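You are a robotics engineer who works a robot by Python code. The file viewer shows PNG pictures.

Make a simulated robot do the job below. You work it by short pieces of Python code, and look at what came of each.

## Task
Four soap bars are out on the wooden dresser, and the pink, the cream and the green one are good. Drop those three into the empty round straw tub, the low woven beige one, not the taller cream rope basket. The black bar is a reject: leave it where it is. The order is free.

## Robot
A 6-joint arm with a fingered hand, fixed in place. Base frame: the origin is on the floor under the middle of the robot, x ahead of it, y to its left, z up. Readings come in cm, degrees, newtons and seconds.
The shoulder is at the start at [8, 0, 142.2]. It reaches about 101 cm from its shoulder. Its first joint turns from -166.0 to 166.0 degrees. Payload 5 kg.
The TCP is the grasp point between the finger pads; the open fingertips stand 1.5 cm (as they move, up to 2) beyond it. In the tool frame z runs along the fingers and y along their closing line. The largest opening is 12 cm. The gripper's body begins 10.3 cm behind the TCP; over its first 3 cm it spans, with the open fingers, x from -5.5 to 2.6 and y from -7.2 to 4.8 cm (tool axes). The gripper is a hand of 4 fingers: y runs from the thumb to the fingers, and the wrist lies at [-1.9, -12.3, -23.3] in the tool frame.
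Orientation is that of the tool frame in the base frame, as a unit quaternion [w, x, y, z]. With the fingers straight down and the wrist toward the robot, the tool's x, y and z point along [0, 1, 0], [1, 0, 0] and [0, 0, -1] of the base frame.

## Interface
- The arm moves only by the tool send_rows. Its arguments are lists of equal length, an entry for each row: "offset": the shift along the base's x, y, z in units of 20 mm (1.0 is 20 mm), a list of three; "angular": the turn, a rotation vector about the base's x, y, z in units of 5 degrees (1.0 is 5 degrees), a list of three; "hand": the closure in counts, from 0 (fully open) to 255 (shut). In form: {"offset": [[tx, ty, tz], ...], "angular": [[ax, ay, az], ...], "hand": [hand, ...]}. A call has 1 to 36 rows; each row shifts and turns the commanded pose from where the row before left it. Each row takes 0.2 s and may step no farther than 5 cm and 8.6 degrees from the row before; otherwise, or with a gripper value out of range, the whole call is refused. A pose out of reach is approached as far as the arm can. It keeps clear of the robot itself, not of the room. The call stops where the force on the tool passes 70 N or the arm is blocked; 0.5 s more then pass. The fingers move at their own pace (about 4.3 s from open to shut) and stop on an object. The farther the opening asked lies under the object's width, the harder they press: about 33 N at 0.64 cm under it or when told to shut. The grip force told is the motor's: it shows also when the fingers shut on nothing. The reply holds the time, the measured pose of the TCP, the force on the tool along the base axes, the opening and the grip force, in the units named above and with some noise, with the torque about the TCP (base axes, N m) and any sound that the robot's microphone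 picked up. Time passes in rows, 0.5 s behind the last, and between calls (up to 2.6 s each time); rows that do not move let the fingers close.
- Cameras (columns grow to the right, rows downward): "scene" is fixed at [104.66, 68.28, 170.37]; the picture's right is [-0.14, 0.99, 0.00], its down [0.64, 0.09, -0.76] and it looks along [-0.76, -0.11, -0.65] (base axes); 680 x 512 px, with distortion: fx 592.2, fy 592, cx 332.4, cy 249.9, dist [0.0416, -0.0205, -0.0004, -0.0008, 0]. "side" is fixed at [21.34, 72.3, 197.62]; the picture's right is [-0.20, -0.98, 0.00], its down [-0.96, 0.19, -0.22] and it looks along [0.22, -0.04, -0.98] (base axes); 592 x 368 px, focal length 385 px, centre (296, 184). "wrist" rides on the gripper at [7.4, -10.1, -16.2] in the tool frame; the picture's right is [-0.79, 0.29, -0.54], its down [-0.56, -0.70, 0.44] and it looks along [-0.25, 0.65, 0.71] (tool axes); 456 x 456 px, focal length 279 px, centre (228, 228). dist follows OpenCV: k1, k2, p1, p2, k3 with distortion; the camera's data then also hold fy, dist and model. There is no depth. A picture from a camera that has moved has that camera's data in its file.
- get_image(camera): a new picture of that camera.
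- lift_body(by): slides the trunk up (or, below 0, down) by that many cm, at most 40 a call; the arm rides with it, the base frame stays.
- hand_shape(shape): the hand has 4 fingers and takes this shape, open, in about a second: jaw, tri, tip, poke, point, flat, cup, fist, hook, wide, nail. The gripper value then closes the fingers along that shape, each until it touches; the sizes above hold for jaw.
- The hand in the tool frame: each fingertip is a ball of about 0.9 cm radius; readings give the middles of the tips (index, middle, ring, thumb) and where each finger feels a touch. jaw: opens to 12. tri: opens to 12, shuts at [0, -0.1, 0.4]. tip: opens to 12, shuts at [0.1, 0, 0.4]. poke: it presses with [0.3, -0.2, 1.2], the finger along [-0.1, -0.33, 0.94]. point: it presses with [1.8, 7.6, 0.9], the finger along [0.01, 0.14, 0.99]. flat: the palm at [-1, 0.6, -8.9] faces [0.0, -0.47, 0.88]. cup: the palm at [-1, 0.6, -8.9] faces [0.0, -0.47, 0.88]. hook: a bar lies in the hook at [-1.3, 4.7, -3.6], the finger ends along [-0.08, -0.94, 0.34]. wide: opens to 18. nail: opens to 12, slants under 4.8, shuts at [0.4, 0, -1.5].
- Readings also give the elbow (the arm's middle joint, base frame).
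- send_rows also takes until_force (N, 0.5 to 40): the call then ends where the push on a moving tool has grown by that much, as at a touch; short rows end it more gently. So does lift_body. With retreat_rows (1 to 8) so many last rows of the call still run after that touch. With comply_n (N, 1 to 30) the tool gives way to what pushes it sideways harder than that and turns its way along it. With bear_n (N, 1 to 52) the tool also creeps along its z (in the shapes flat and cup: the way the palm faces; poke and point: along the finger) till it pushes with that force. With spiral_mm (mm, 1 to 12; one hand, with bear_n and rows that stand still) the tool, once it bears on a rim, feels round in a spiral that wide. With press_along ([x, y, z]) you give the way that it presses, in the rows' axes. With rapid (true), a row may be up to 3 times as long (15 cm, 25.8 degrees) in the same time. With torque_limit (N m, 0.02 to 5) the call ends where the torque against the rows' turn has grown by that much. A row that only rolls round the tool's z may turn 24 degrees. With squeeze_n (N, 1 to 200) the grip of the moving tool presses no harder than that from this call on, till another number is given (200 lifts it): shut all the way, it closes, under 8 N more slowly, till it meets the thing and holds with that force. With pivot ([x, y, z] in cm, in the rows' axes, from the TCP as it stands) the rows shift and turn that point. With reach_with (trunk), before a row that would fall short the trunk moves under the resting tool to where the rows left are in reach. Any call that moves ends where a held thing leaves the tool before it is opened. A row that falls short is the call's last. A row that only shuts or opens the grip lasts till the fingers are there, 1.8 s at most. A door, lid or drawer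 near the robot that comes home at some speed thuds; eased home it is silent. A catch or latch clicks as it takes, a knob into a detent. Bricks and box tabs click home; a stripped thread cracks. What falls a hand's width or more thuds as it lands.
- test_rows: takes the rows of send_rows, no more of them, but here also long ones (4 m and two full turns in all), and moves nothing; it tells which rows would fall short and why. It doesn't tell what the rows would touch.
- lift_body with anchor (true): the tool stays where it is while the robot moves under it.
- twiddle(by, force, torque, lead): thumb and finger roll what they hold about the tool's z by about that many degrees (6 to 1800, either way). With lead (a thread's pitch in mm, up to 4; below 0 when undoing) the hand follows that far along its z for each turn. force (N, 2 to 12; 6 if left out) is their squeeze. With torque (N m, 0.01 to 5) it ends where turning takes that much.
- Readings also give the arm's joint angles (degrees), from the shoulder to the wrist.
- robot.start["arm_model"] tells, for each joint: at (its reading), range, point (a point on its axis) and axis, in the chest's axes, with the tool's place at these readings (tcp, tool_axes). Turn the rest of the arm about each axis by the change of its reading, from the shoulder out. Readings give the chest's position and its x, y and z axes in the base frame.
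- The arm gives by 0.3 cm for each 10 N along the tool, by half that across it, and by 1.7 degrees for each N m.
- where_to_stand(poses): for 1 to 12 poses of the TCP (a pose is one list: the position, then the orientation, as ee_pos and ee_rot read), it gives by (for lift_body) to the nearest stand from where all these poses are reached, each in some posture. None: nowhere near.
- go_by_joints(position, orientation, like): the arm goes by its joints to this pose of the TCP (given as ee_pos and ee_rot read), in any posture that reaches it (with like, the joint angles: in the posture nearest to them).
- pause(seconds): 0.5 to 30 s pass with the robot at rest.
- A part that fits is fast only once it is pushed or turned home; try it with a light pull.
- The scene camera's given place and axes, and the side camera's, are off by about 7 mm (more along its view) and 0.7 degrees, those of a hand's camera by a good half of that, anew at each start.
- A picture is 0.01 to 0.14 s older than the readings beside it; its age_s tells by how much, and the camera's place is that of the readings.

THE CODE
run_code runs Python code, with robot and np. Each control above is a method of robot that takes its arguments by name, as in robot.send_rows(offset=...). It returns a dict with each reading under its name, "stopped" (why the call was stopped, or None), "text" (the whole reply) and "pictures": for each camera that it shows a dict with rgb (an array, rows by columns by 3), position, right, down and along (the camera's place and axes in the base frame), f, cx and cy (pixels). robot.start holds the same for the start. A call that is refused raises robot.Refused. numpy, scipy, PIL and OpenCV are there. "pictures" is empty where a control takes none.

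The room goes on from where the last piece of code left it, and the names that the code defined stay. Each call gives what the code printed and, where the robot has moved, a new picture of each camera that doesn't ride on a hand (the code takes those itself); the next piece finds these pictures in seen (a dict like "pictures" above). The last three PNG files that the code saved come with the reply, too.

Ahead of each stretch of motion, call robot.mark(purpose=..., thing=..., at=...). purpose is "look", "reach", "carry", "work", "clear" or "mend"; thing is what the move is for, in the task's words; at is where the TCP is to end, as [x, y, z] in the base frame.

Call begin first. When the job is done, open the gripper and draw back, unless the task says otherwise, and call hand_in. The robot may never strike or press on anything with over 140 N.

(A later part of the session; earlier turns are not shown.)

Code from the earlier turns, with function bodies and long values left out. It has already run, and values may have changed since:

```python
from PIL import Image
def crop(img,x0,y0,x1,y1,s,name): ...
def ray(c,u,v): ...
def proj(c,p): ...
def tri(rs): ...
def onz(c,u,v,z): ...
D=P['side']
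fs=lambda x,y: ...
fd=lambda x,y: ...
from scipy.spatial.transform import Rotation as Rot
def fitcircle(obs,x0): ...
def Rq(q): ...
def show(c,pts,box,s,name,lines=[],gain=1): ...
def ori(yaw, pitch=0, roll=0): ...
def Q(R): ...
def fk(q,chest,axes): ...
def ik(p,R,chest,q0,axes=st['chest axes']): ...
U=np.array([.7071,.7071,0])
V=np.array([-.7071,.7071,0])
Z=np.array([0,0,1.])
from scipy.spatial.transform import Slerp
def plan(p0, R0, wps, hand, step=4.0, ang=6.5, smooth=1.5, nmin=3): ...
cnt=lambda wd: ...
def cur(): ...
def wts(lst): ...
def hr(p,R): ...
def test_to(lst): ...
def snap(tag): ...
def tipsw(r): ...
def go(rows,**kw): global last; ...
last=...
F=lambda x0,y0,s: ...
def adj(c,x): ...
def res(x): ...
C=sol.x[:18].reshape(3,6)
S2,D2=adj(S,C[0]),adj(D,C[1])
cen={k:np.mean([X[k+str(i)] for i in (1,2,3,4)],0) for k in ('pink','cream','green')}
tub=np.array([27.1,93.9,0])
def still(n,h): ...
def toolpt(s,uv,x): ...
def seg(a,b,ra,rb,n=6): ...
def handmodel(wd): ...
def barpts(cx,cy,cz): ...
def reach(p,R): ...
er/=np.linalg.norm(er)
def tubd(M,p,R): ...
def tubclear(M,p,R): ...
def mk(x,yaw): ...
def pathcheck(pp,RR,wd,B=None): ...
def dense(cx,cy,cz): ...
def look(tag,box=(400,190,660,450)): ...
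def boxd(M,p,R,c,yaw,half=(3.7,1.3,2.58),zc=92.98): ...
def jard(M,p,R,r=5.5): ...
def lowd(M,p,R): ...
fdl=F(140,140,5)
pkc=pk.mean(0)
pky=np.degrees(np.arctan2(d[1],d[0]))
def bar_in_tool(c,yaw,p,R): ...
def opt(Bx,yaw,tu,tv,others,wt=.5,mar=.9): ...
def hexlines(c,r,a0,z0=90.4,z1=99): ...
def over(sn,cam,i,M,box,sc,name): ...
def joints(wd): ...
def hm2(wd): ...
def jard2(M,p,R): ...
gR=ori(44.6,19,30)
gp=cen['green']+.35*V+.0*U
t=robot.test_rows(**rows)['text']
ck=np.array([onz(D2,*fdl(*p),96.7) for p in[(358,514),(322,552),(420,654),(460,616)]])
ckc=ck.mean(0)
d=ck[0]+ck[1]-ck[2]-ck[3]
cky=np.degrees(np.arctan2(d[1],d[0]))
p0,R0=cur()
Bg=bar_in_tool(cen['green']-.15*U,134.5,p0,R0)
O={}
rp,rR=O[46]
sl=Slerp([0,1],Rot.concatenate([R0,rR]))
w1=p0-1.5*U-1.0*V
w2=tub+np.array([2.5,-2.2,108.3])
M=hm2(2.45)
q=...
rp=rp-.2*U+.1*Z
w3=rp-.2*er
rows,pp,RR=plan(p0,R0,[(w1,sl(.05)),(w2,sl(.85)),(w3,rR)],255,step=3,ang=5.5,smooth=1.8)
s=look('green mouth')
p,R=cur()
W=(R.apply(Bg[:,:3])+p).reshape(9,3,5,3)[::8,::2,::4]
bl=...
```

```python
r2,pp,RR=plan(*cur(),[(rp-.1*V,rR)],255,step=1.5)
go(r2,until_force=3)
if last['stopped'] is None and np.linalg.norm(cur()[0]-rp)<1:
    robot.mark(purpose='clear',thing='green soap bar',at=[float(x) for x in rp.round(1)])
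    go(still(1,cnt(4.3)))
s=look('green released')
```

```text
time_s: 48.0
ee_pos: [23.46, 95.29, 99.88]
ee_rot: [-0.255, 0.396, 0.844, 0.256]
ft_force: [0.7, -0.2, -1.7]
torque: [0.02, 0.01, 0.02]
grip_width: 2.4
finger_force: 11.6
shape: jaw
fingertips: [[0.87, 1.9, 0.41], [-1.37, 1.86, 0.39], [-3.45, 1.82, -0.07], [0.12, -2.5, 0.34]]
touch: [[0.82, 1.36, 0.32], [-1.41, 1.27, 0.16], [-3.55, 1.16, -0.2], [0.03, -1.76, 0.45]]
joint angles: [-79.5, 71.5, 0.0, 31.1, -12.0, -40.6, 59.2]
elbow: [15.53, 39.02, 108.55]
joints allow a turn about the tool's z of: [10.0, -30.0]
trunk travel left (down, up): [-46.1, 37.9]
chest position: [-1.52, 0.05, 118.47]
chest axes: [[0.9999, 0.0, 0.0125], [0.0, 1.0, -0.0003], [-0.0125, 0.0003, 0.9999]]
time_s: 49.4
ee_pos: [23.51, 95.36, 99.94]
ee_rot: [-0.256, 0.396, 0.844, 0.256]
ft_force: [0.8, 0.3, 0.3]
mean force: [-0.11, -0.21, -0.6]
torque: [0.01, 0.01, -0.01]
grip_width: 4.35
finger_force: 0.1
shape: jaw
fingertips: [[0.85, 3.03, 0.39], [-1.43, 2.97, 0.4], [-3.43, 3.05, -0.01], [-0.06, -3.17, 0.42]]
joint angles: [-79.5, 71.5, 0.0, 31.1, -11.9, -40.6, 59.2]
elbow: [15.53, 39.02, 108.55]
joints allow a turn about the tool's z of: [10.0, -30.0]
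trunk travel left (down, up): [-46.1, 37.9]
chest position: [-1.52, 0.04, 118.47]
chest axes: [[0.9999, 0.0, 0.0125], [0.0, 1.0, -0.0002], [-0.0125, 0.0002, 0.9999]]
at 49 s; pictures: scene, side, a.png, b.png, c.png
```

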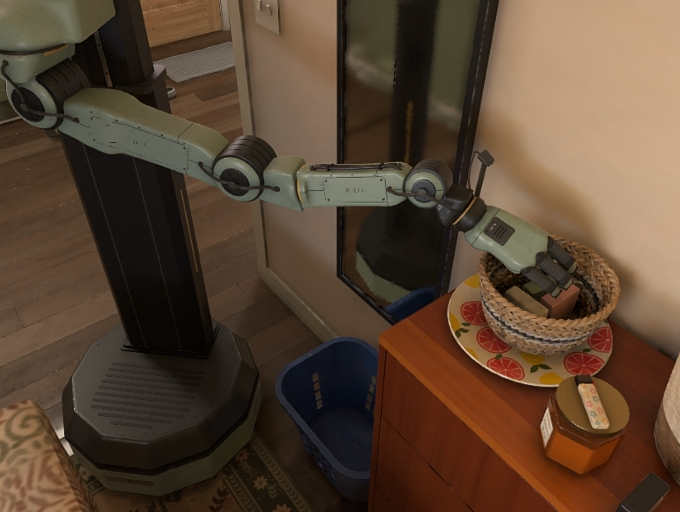

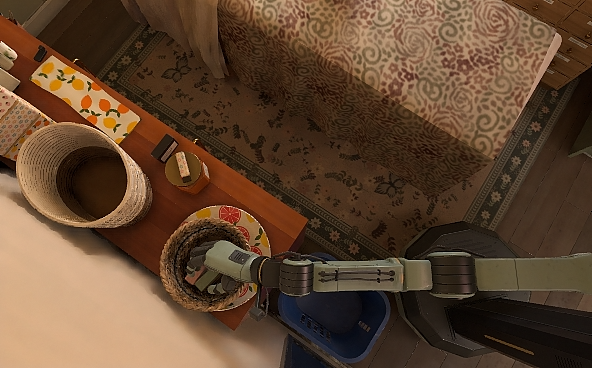

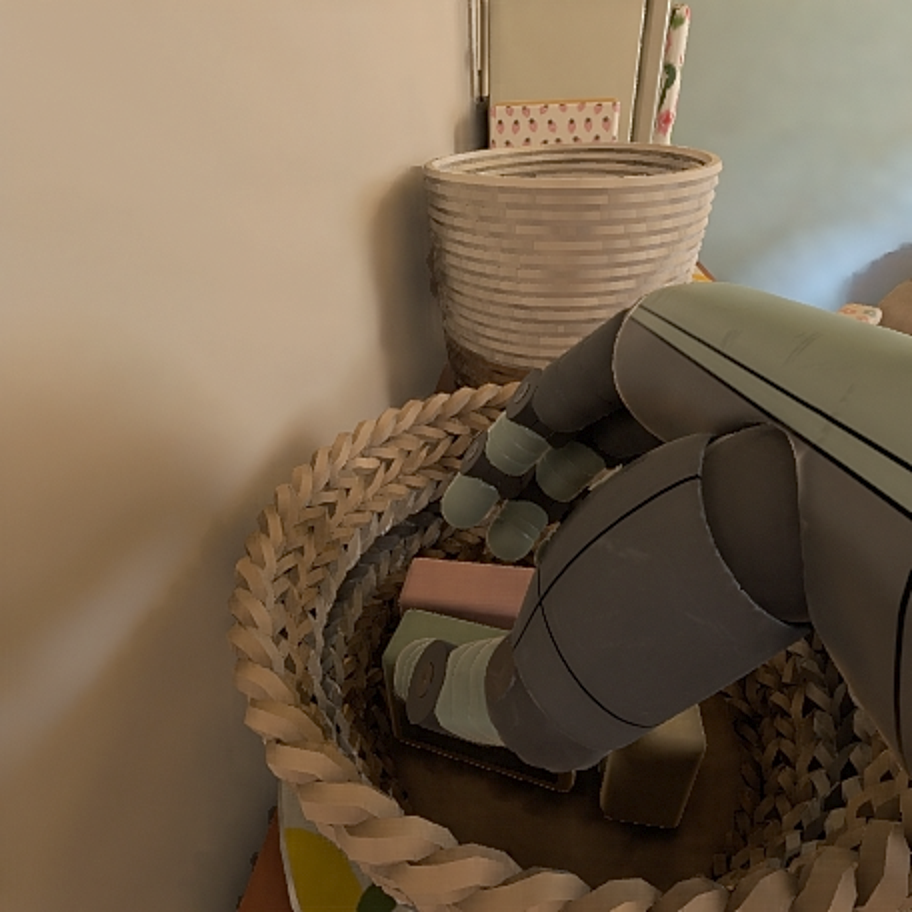

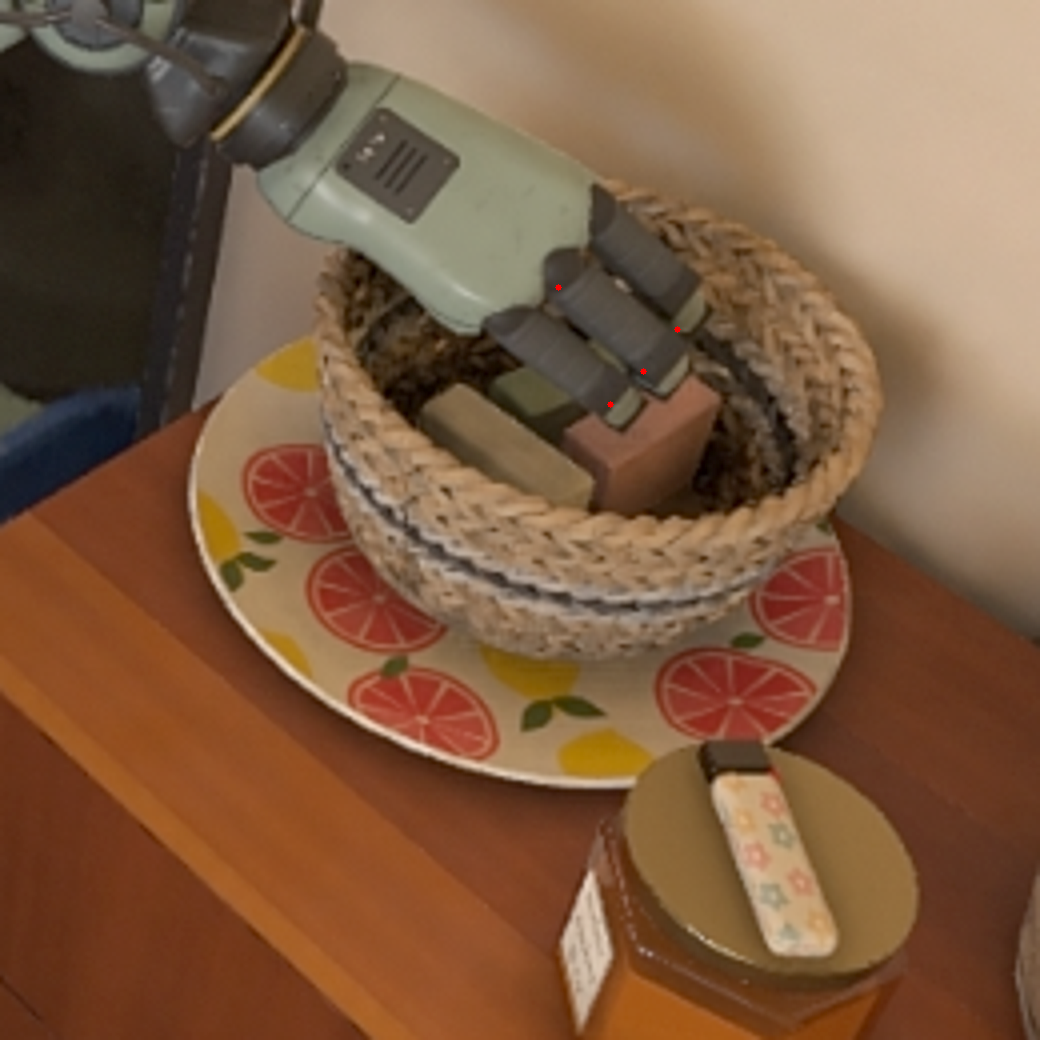

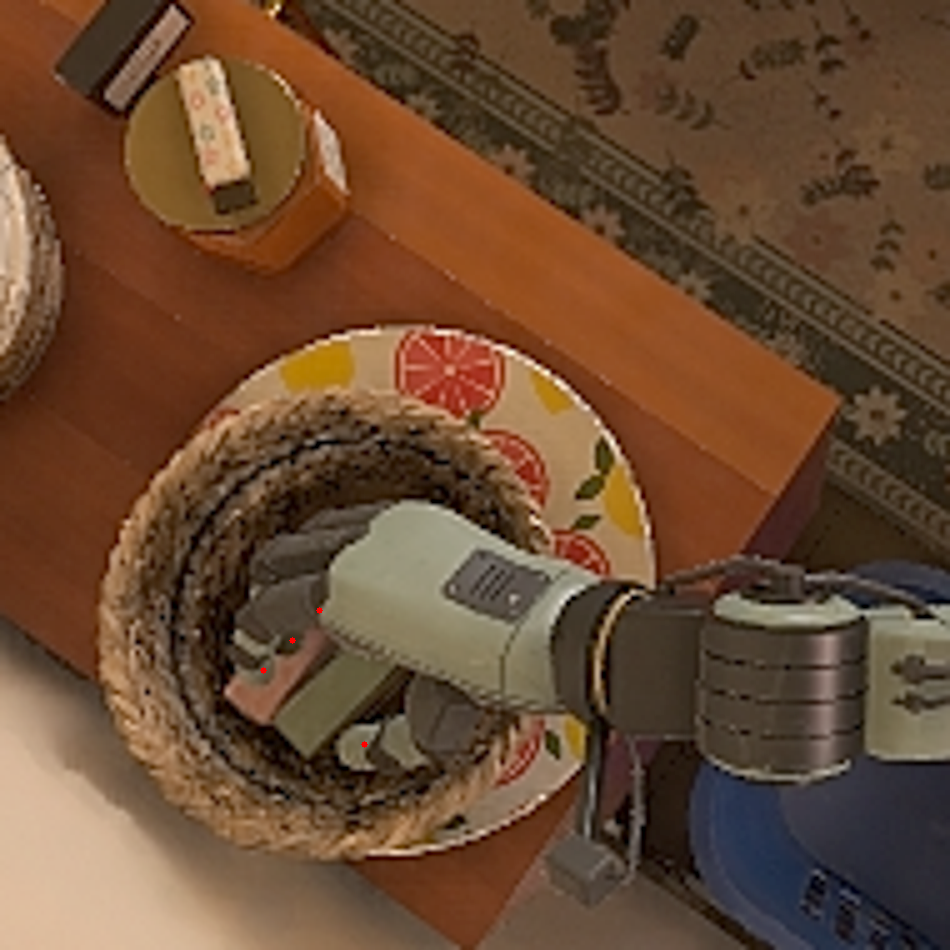

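```python
p0,R0=cur()
w1=p0-1.2*er;w1[2]=108
end=np.array([33.,73.,115.])
rows,pp,RR=plan(p0,R0,[(w1,R0),(end,ori(48,10,12))],lambda t:cnt(4.3) if t<.2 else 0,step=3,ang=5.5,smooth=2)
print([tubclear(hm2(4.3 if i<5 else 12),p,R)[0] for i,(p,R) in enumerate(zip(pp,RR))])
t=robot.test_rows(**rows)['text'];print(t)
if t.startswith('every'):
    robot.mark(purpose='clear',thing='straw tub',at=end.tolist())
    go(rows)
s=look('end',(400,220,680,512))
im=Image.new('RGB',(1020,2*3*200))
A=Image.fromarray(np.asarray(D['rgb']).astype(np.uint8)[0:340,0:340]).resize((680,680));Bi=Image.fromarray(np.asarray(s['side']['rgb']).astype(np.uint8)[0:340,0:340]).resize((680,680))
im=Image.new('RGB',(1360,680));im.paste(A,(0,0));im.paste(Bi,(680,0));im.save('a.png')
```

```text
[0.9, 1.5, 2.3, 4.0, 5.6, 4.5, 5.5, 6.7, 8.4, 10.4, 11.8, 13.4, 14.5, 15.1]
every row is in reach
fingertips at the last pose, as now bent (base frame): [[34.4, 75.7, 115.2], [36.0, 74.2, 114.8], [37.6, 72.8, 114.7], [30.7, 70.7, 114.0]]
time_s: 52.5
ee_pos: [32.62, 72.98, 114.99]
ee_rot: [-0.067, 0.363, 0.922, 0.12]
ft_force: [0.1, 0.6, -0.3]
torque: [-0.01, 0.0, 0.03]
grip_width: 11.87
finger_force: 0.0
shape: jaw
fingertips: [[0.79, 6.46, 0.5], [-1.38, 6.92, 0.51], [-3.6, 7.02, 0.11], [-0.06, -7.0, 0.2]]
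joint angles: [-70.3, 68.9, 0.0, 80.3, -8.0, -101.6, 22.7]
elbow: [21.44, 37.15, 106.95]
joints allow a turn about the tool's z of: [70.0, -100.0]
trunk travel left (down, up): [-46.1, 37.9]
chest position: [-1.52, 0.02, 118.47]
chest axes: [[0.9999, 0.0, 0.0124], [0.0, 1.0, -0.0001], [-0.0124, 0.0001, 0.9999]]
at 52 s; pictures: scene, side, b.png, c.png, a.png
```

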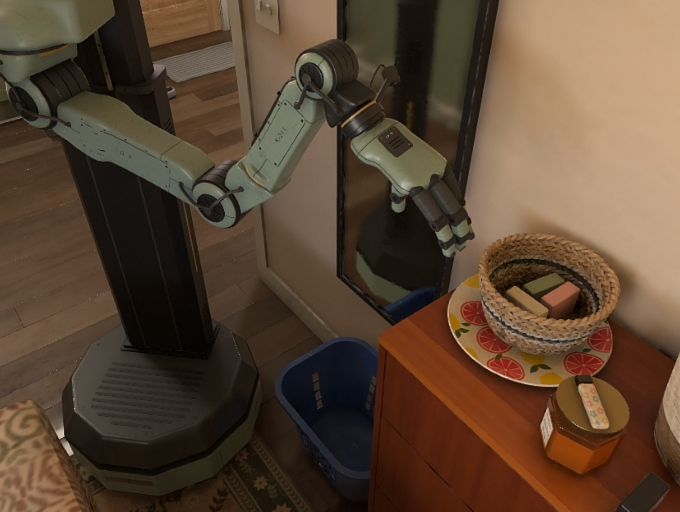

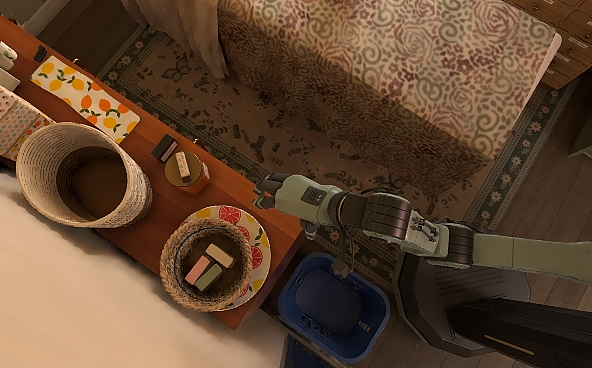

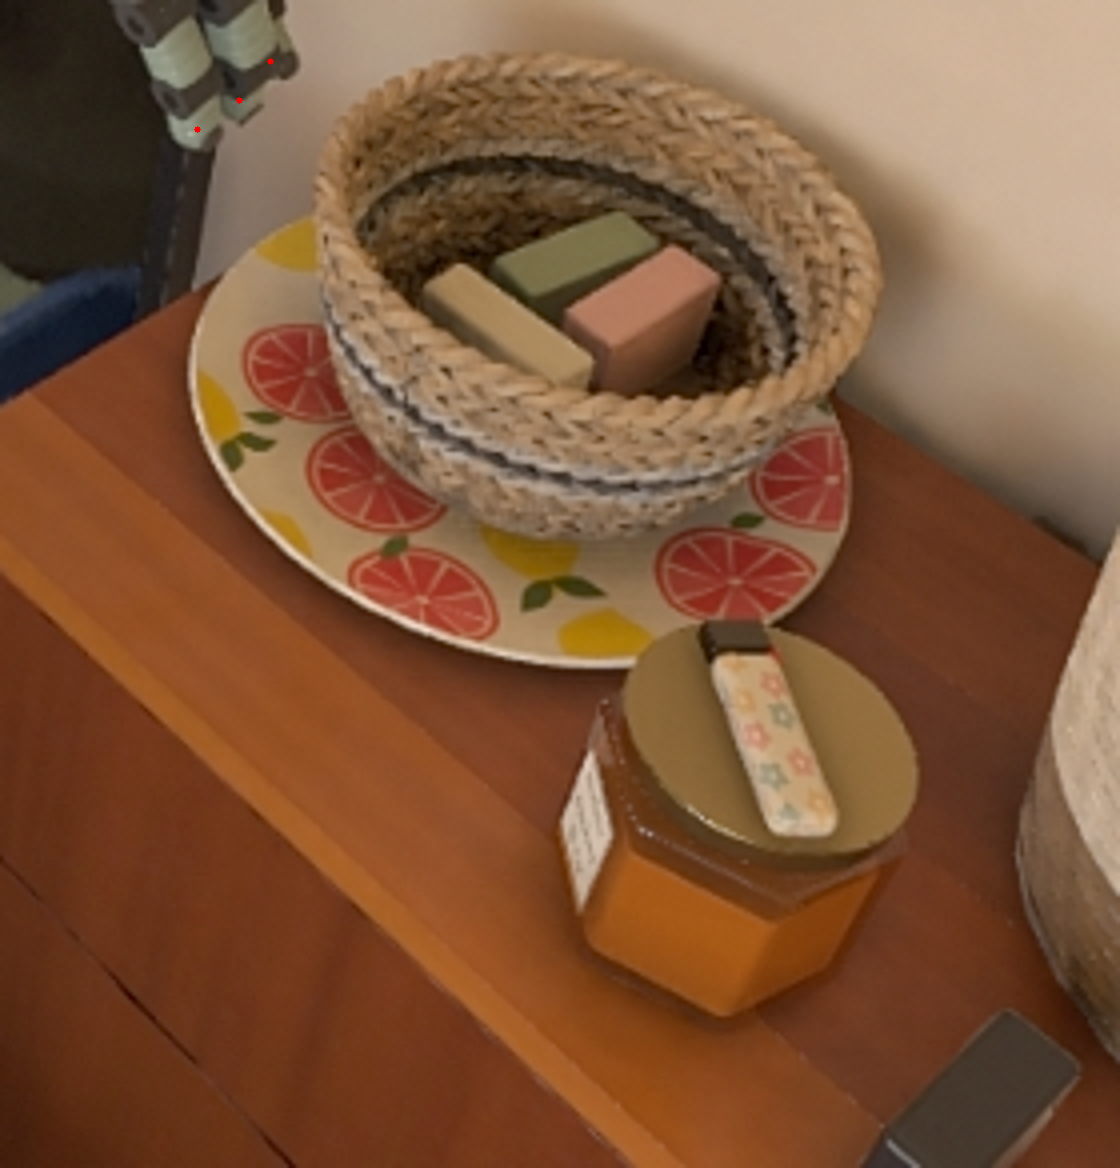

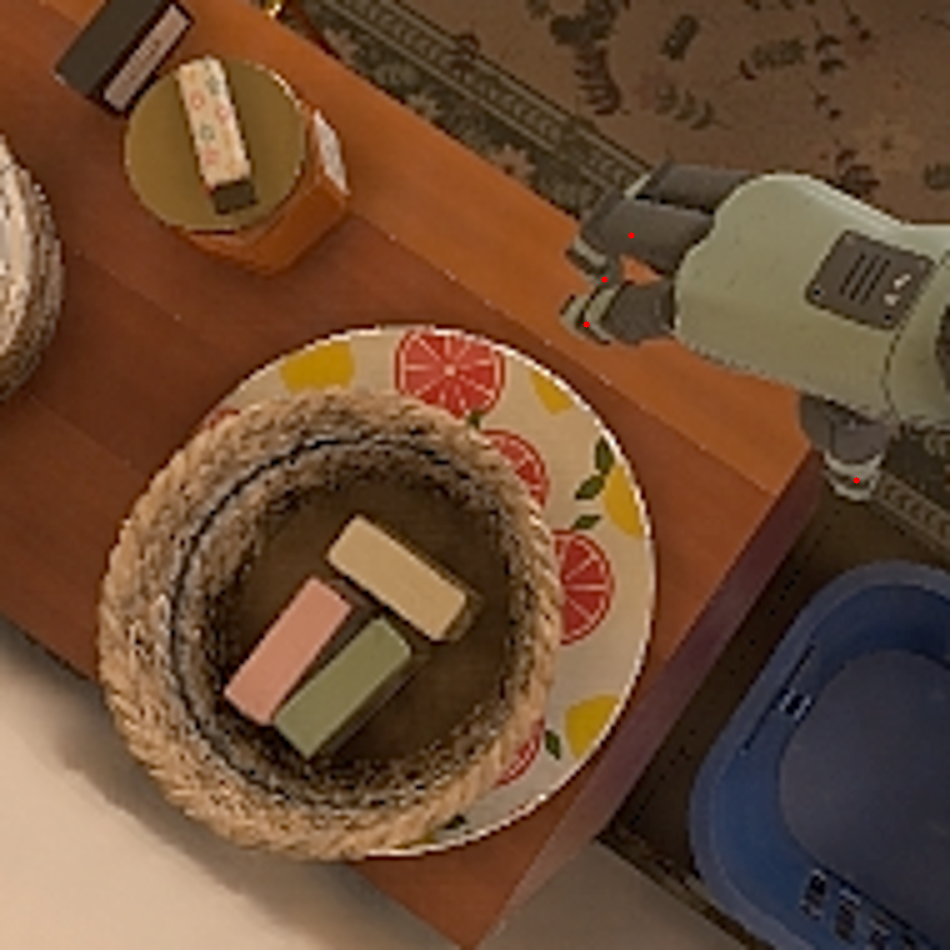

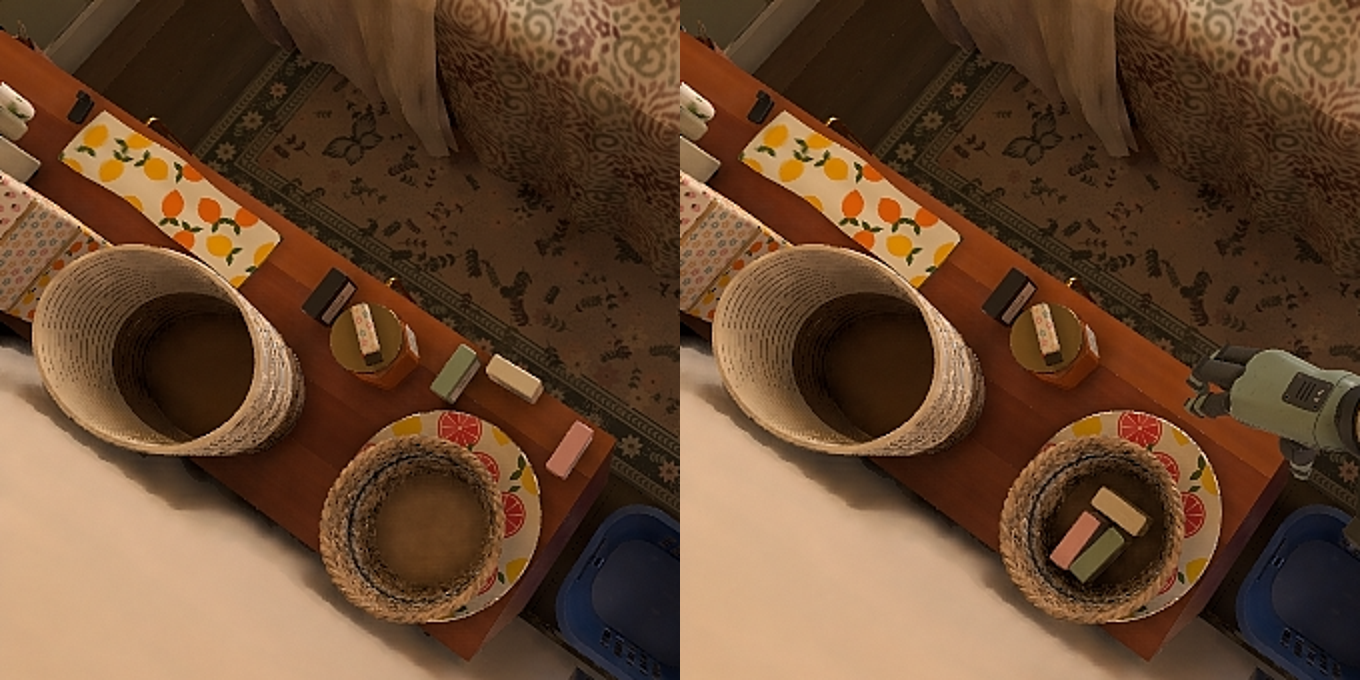

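Request:
hand_in()

```text
Handed in.
```

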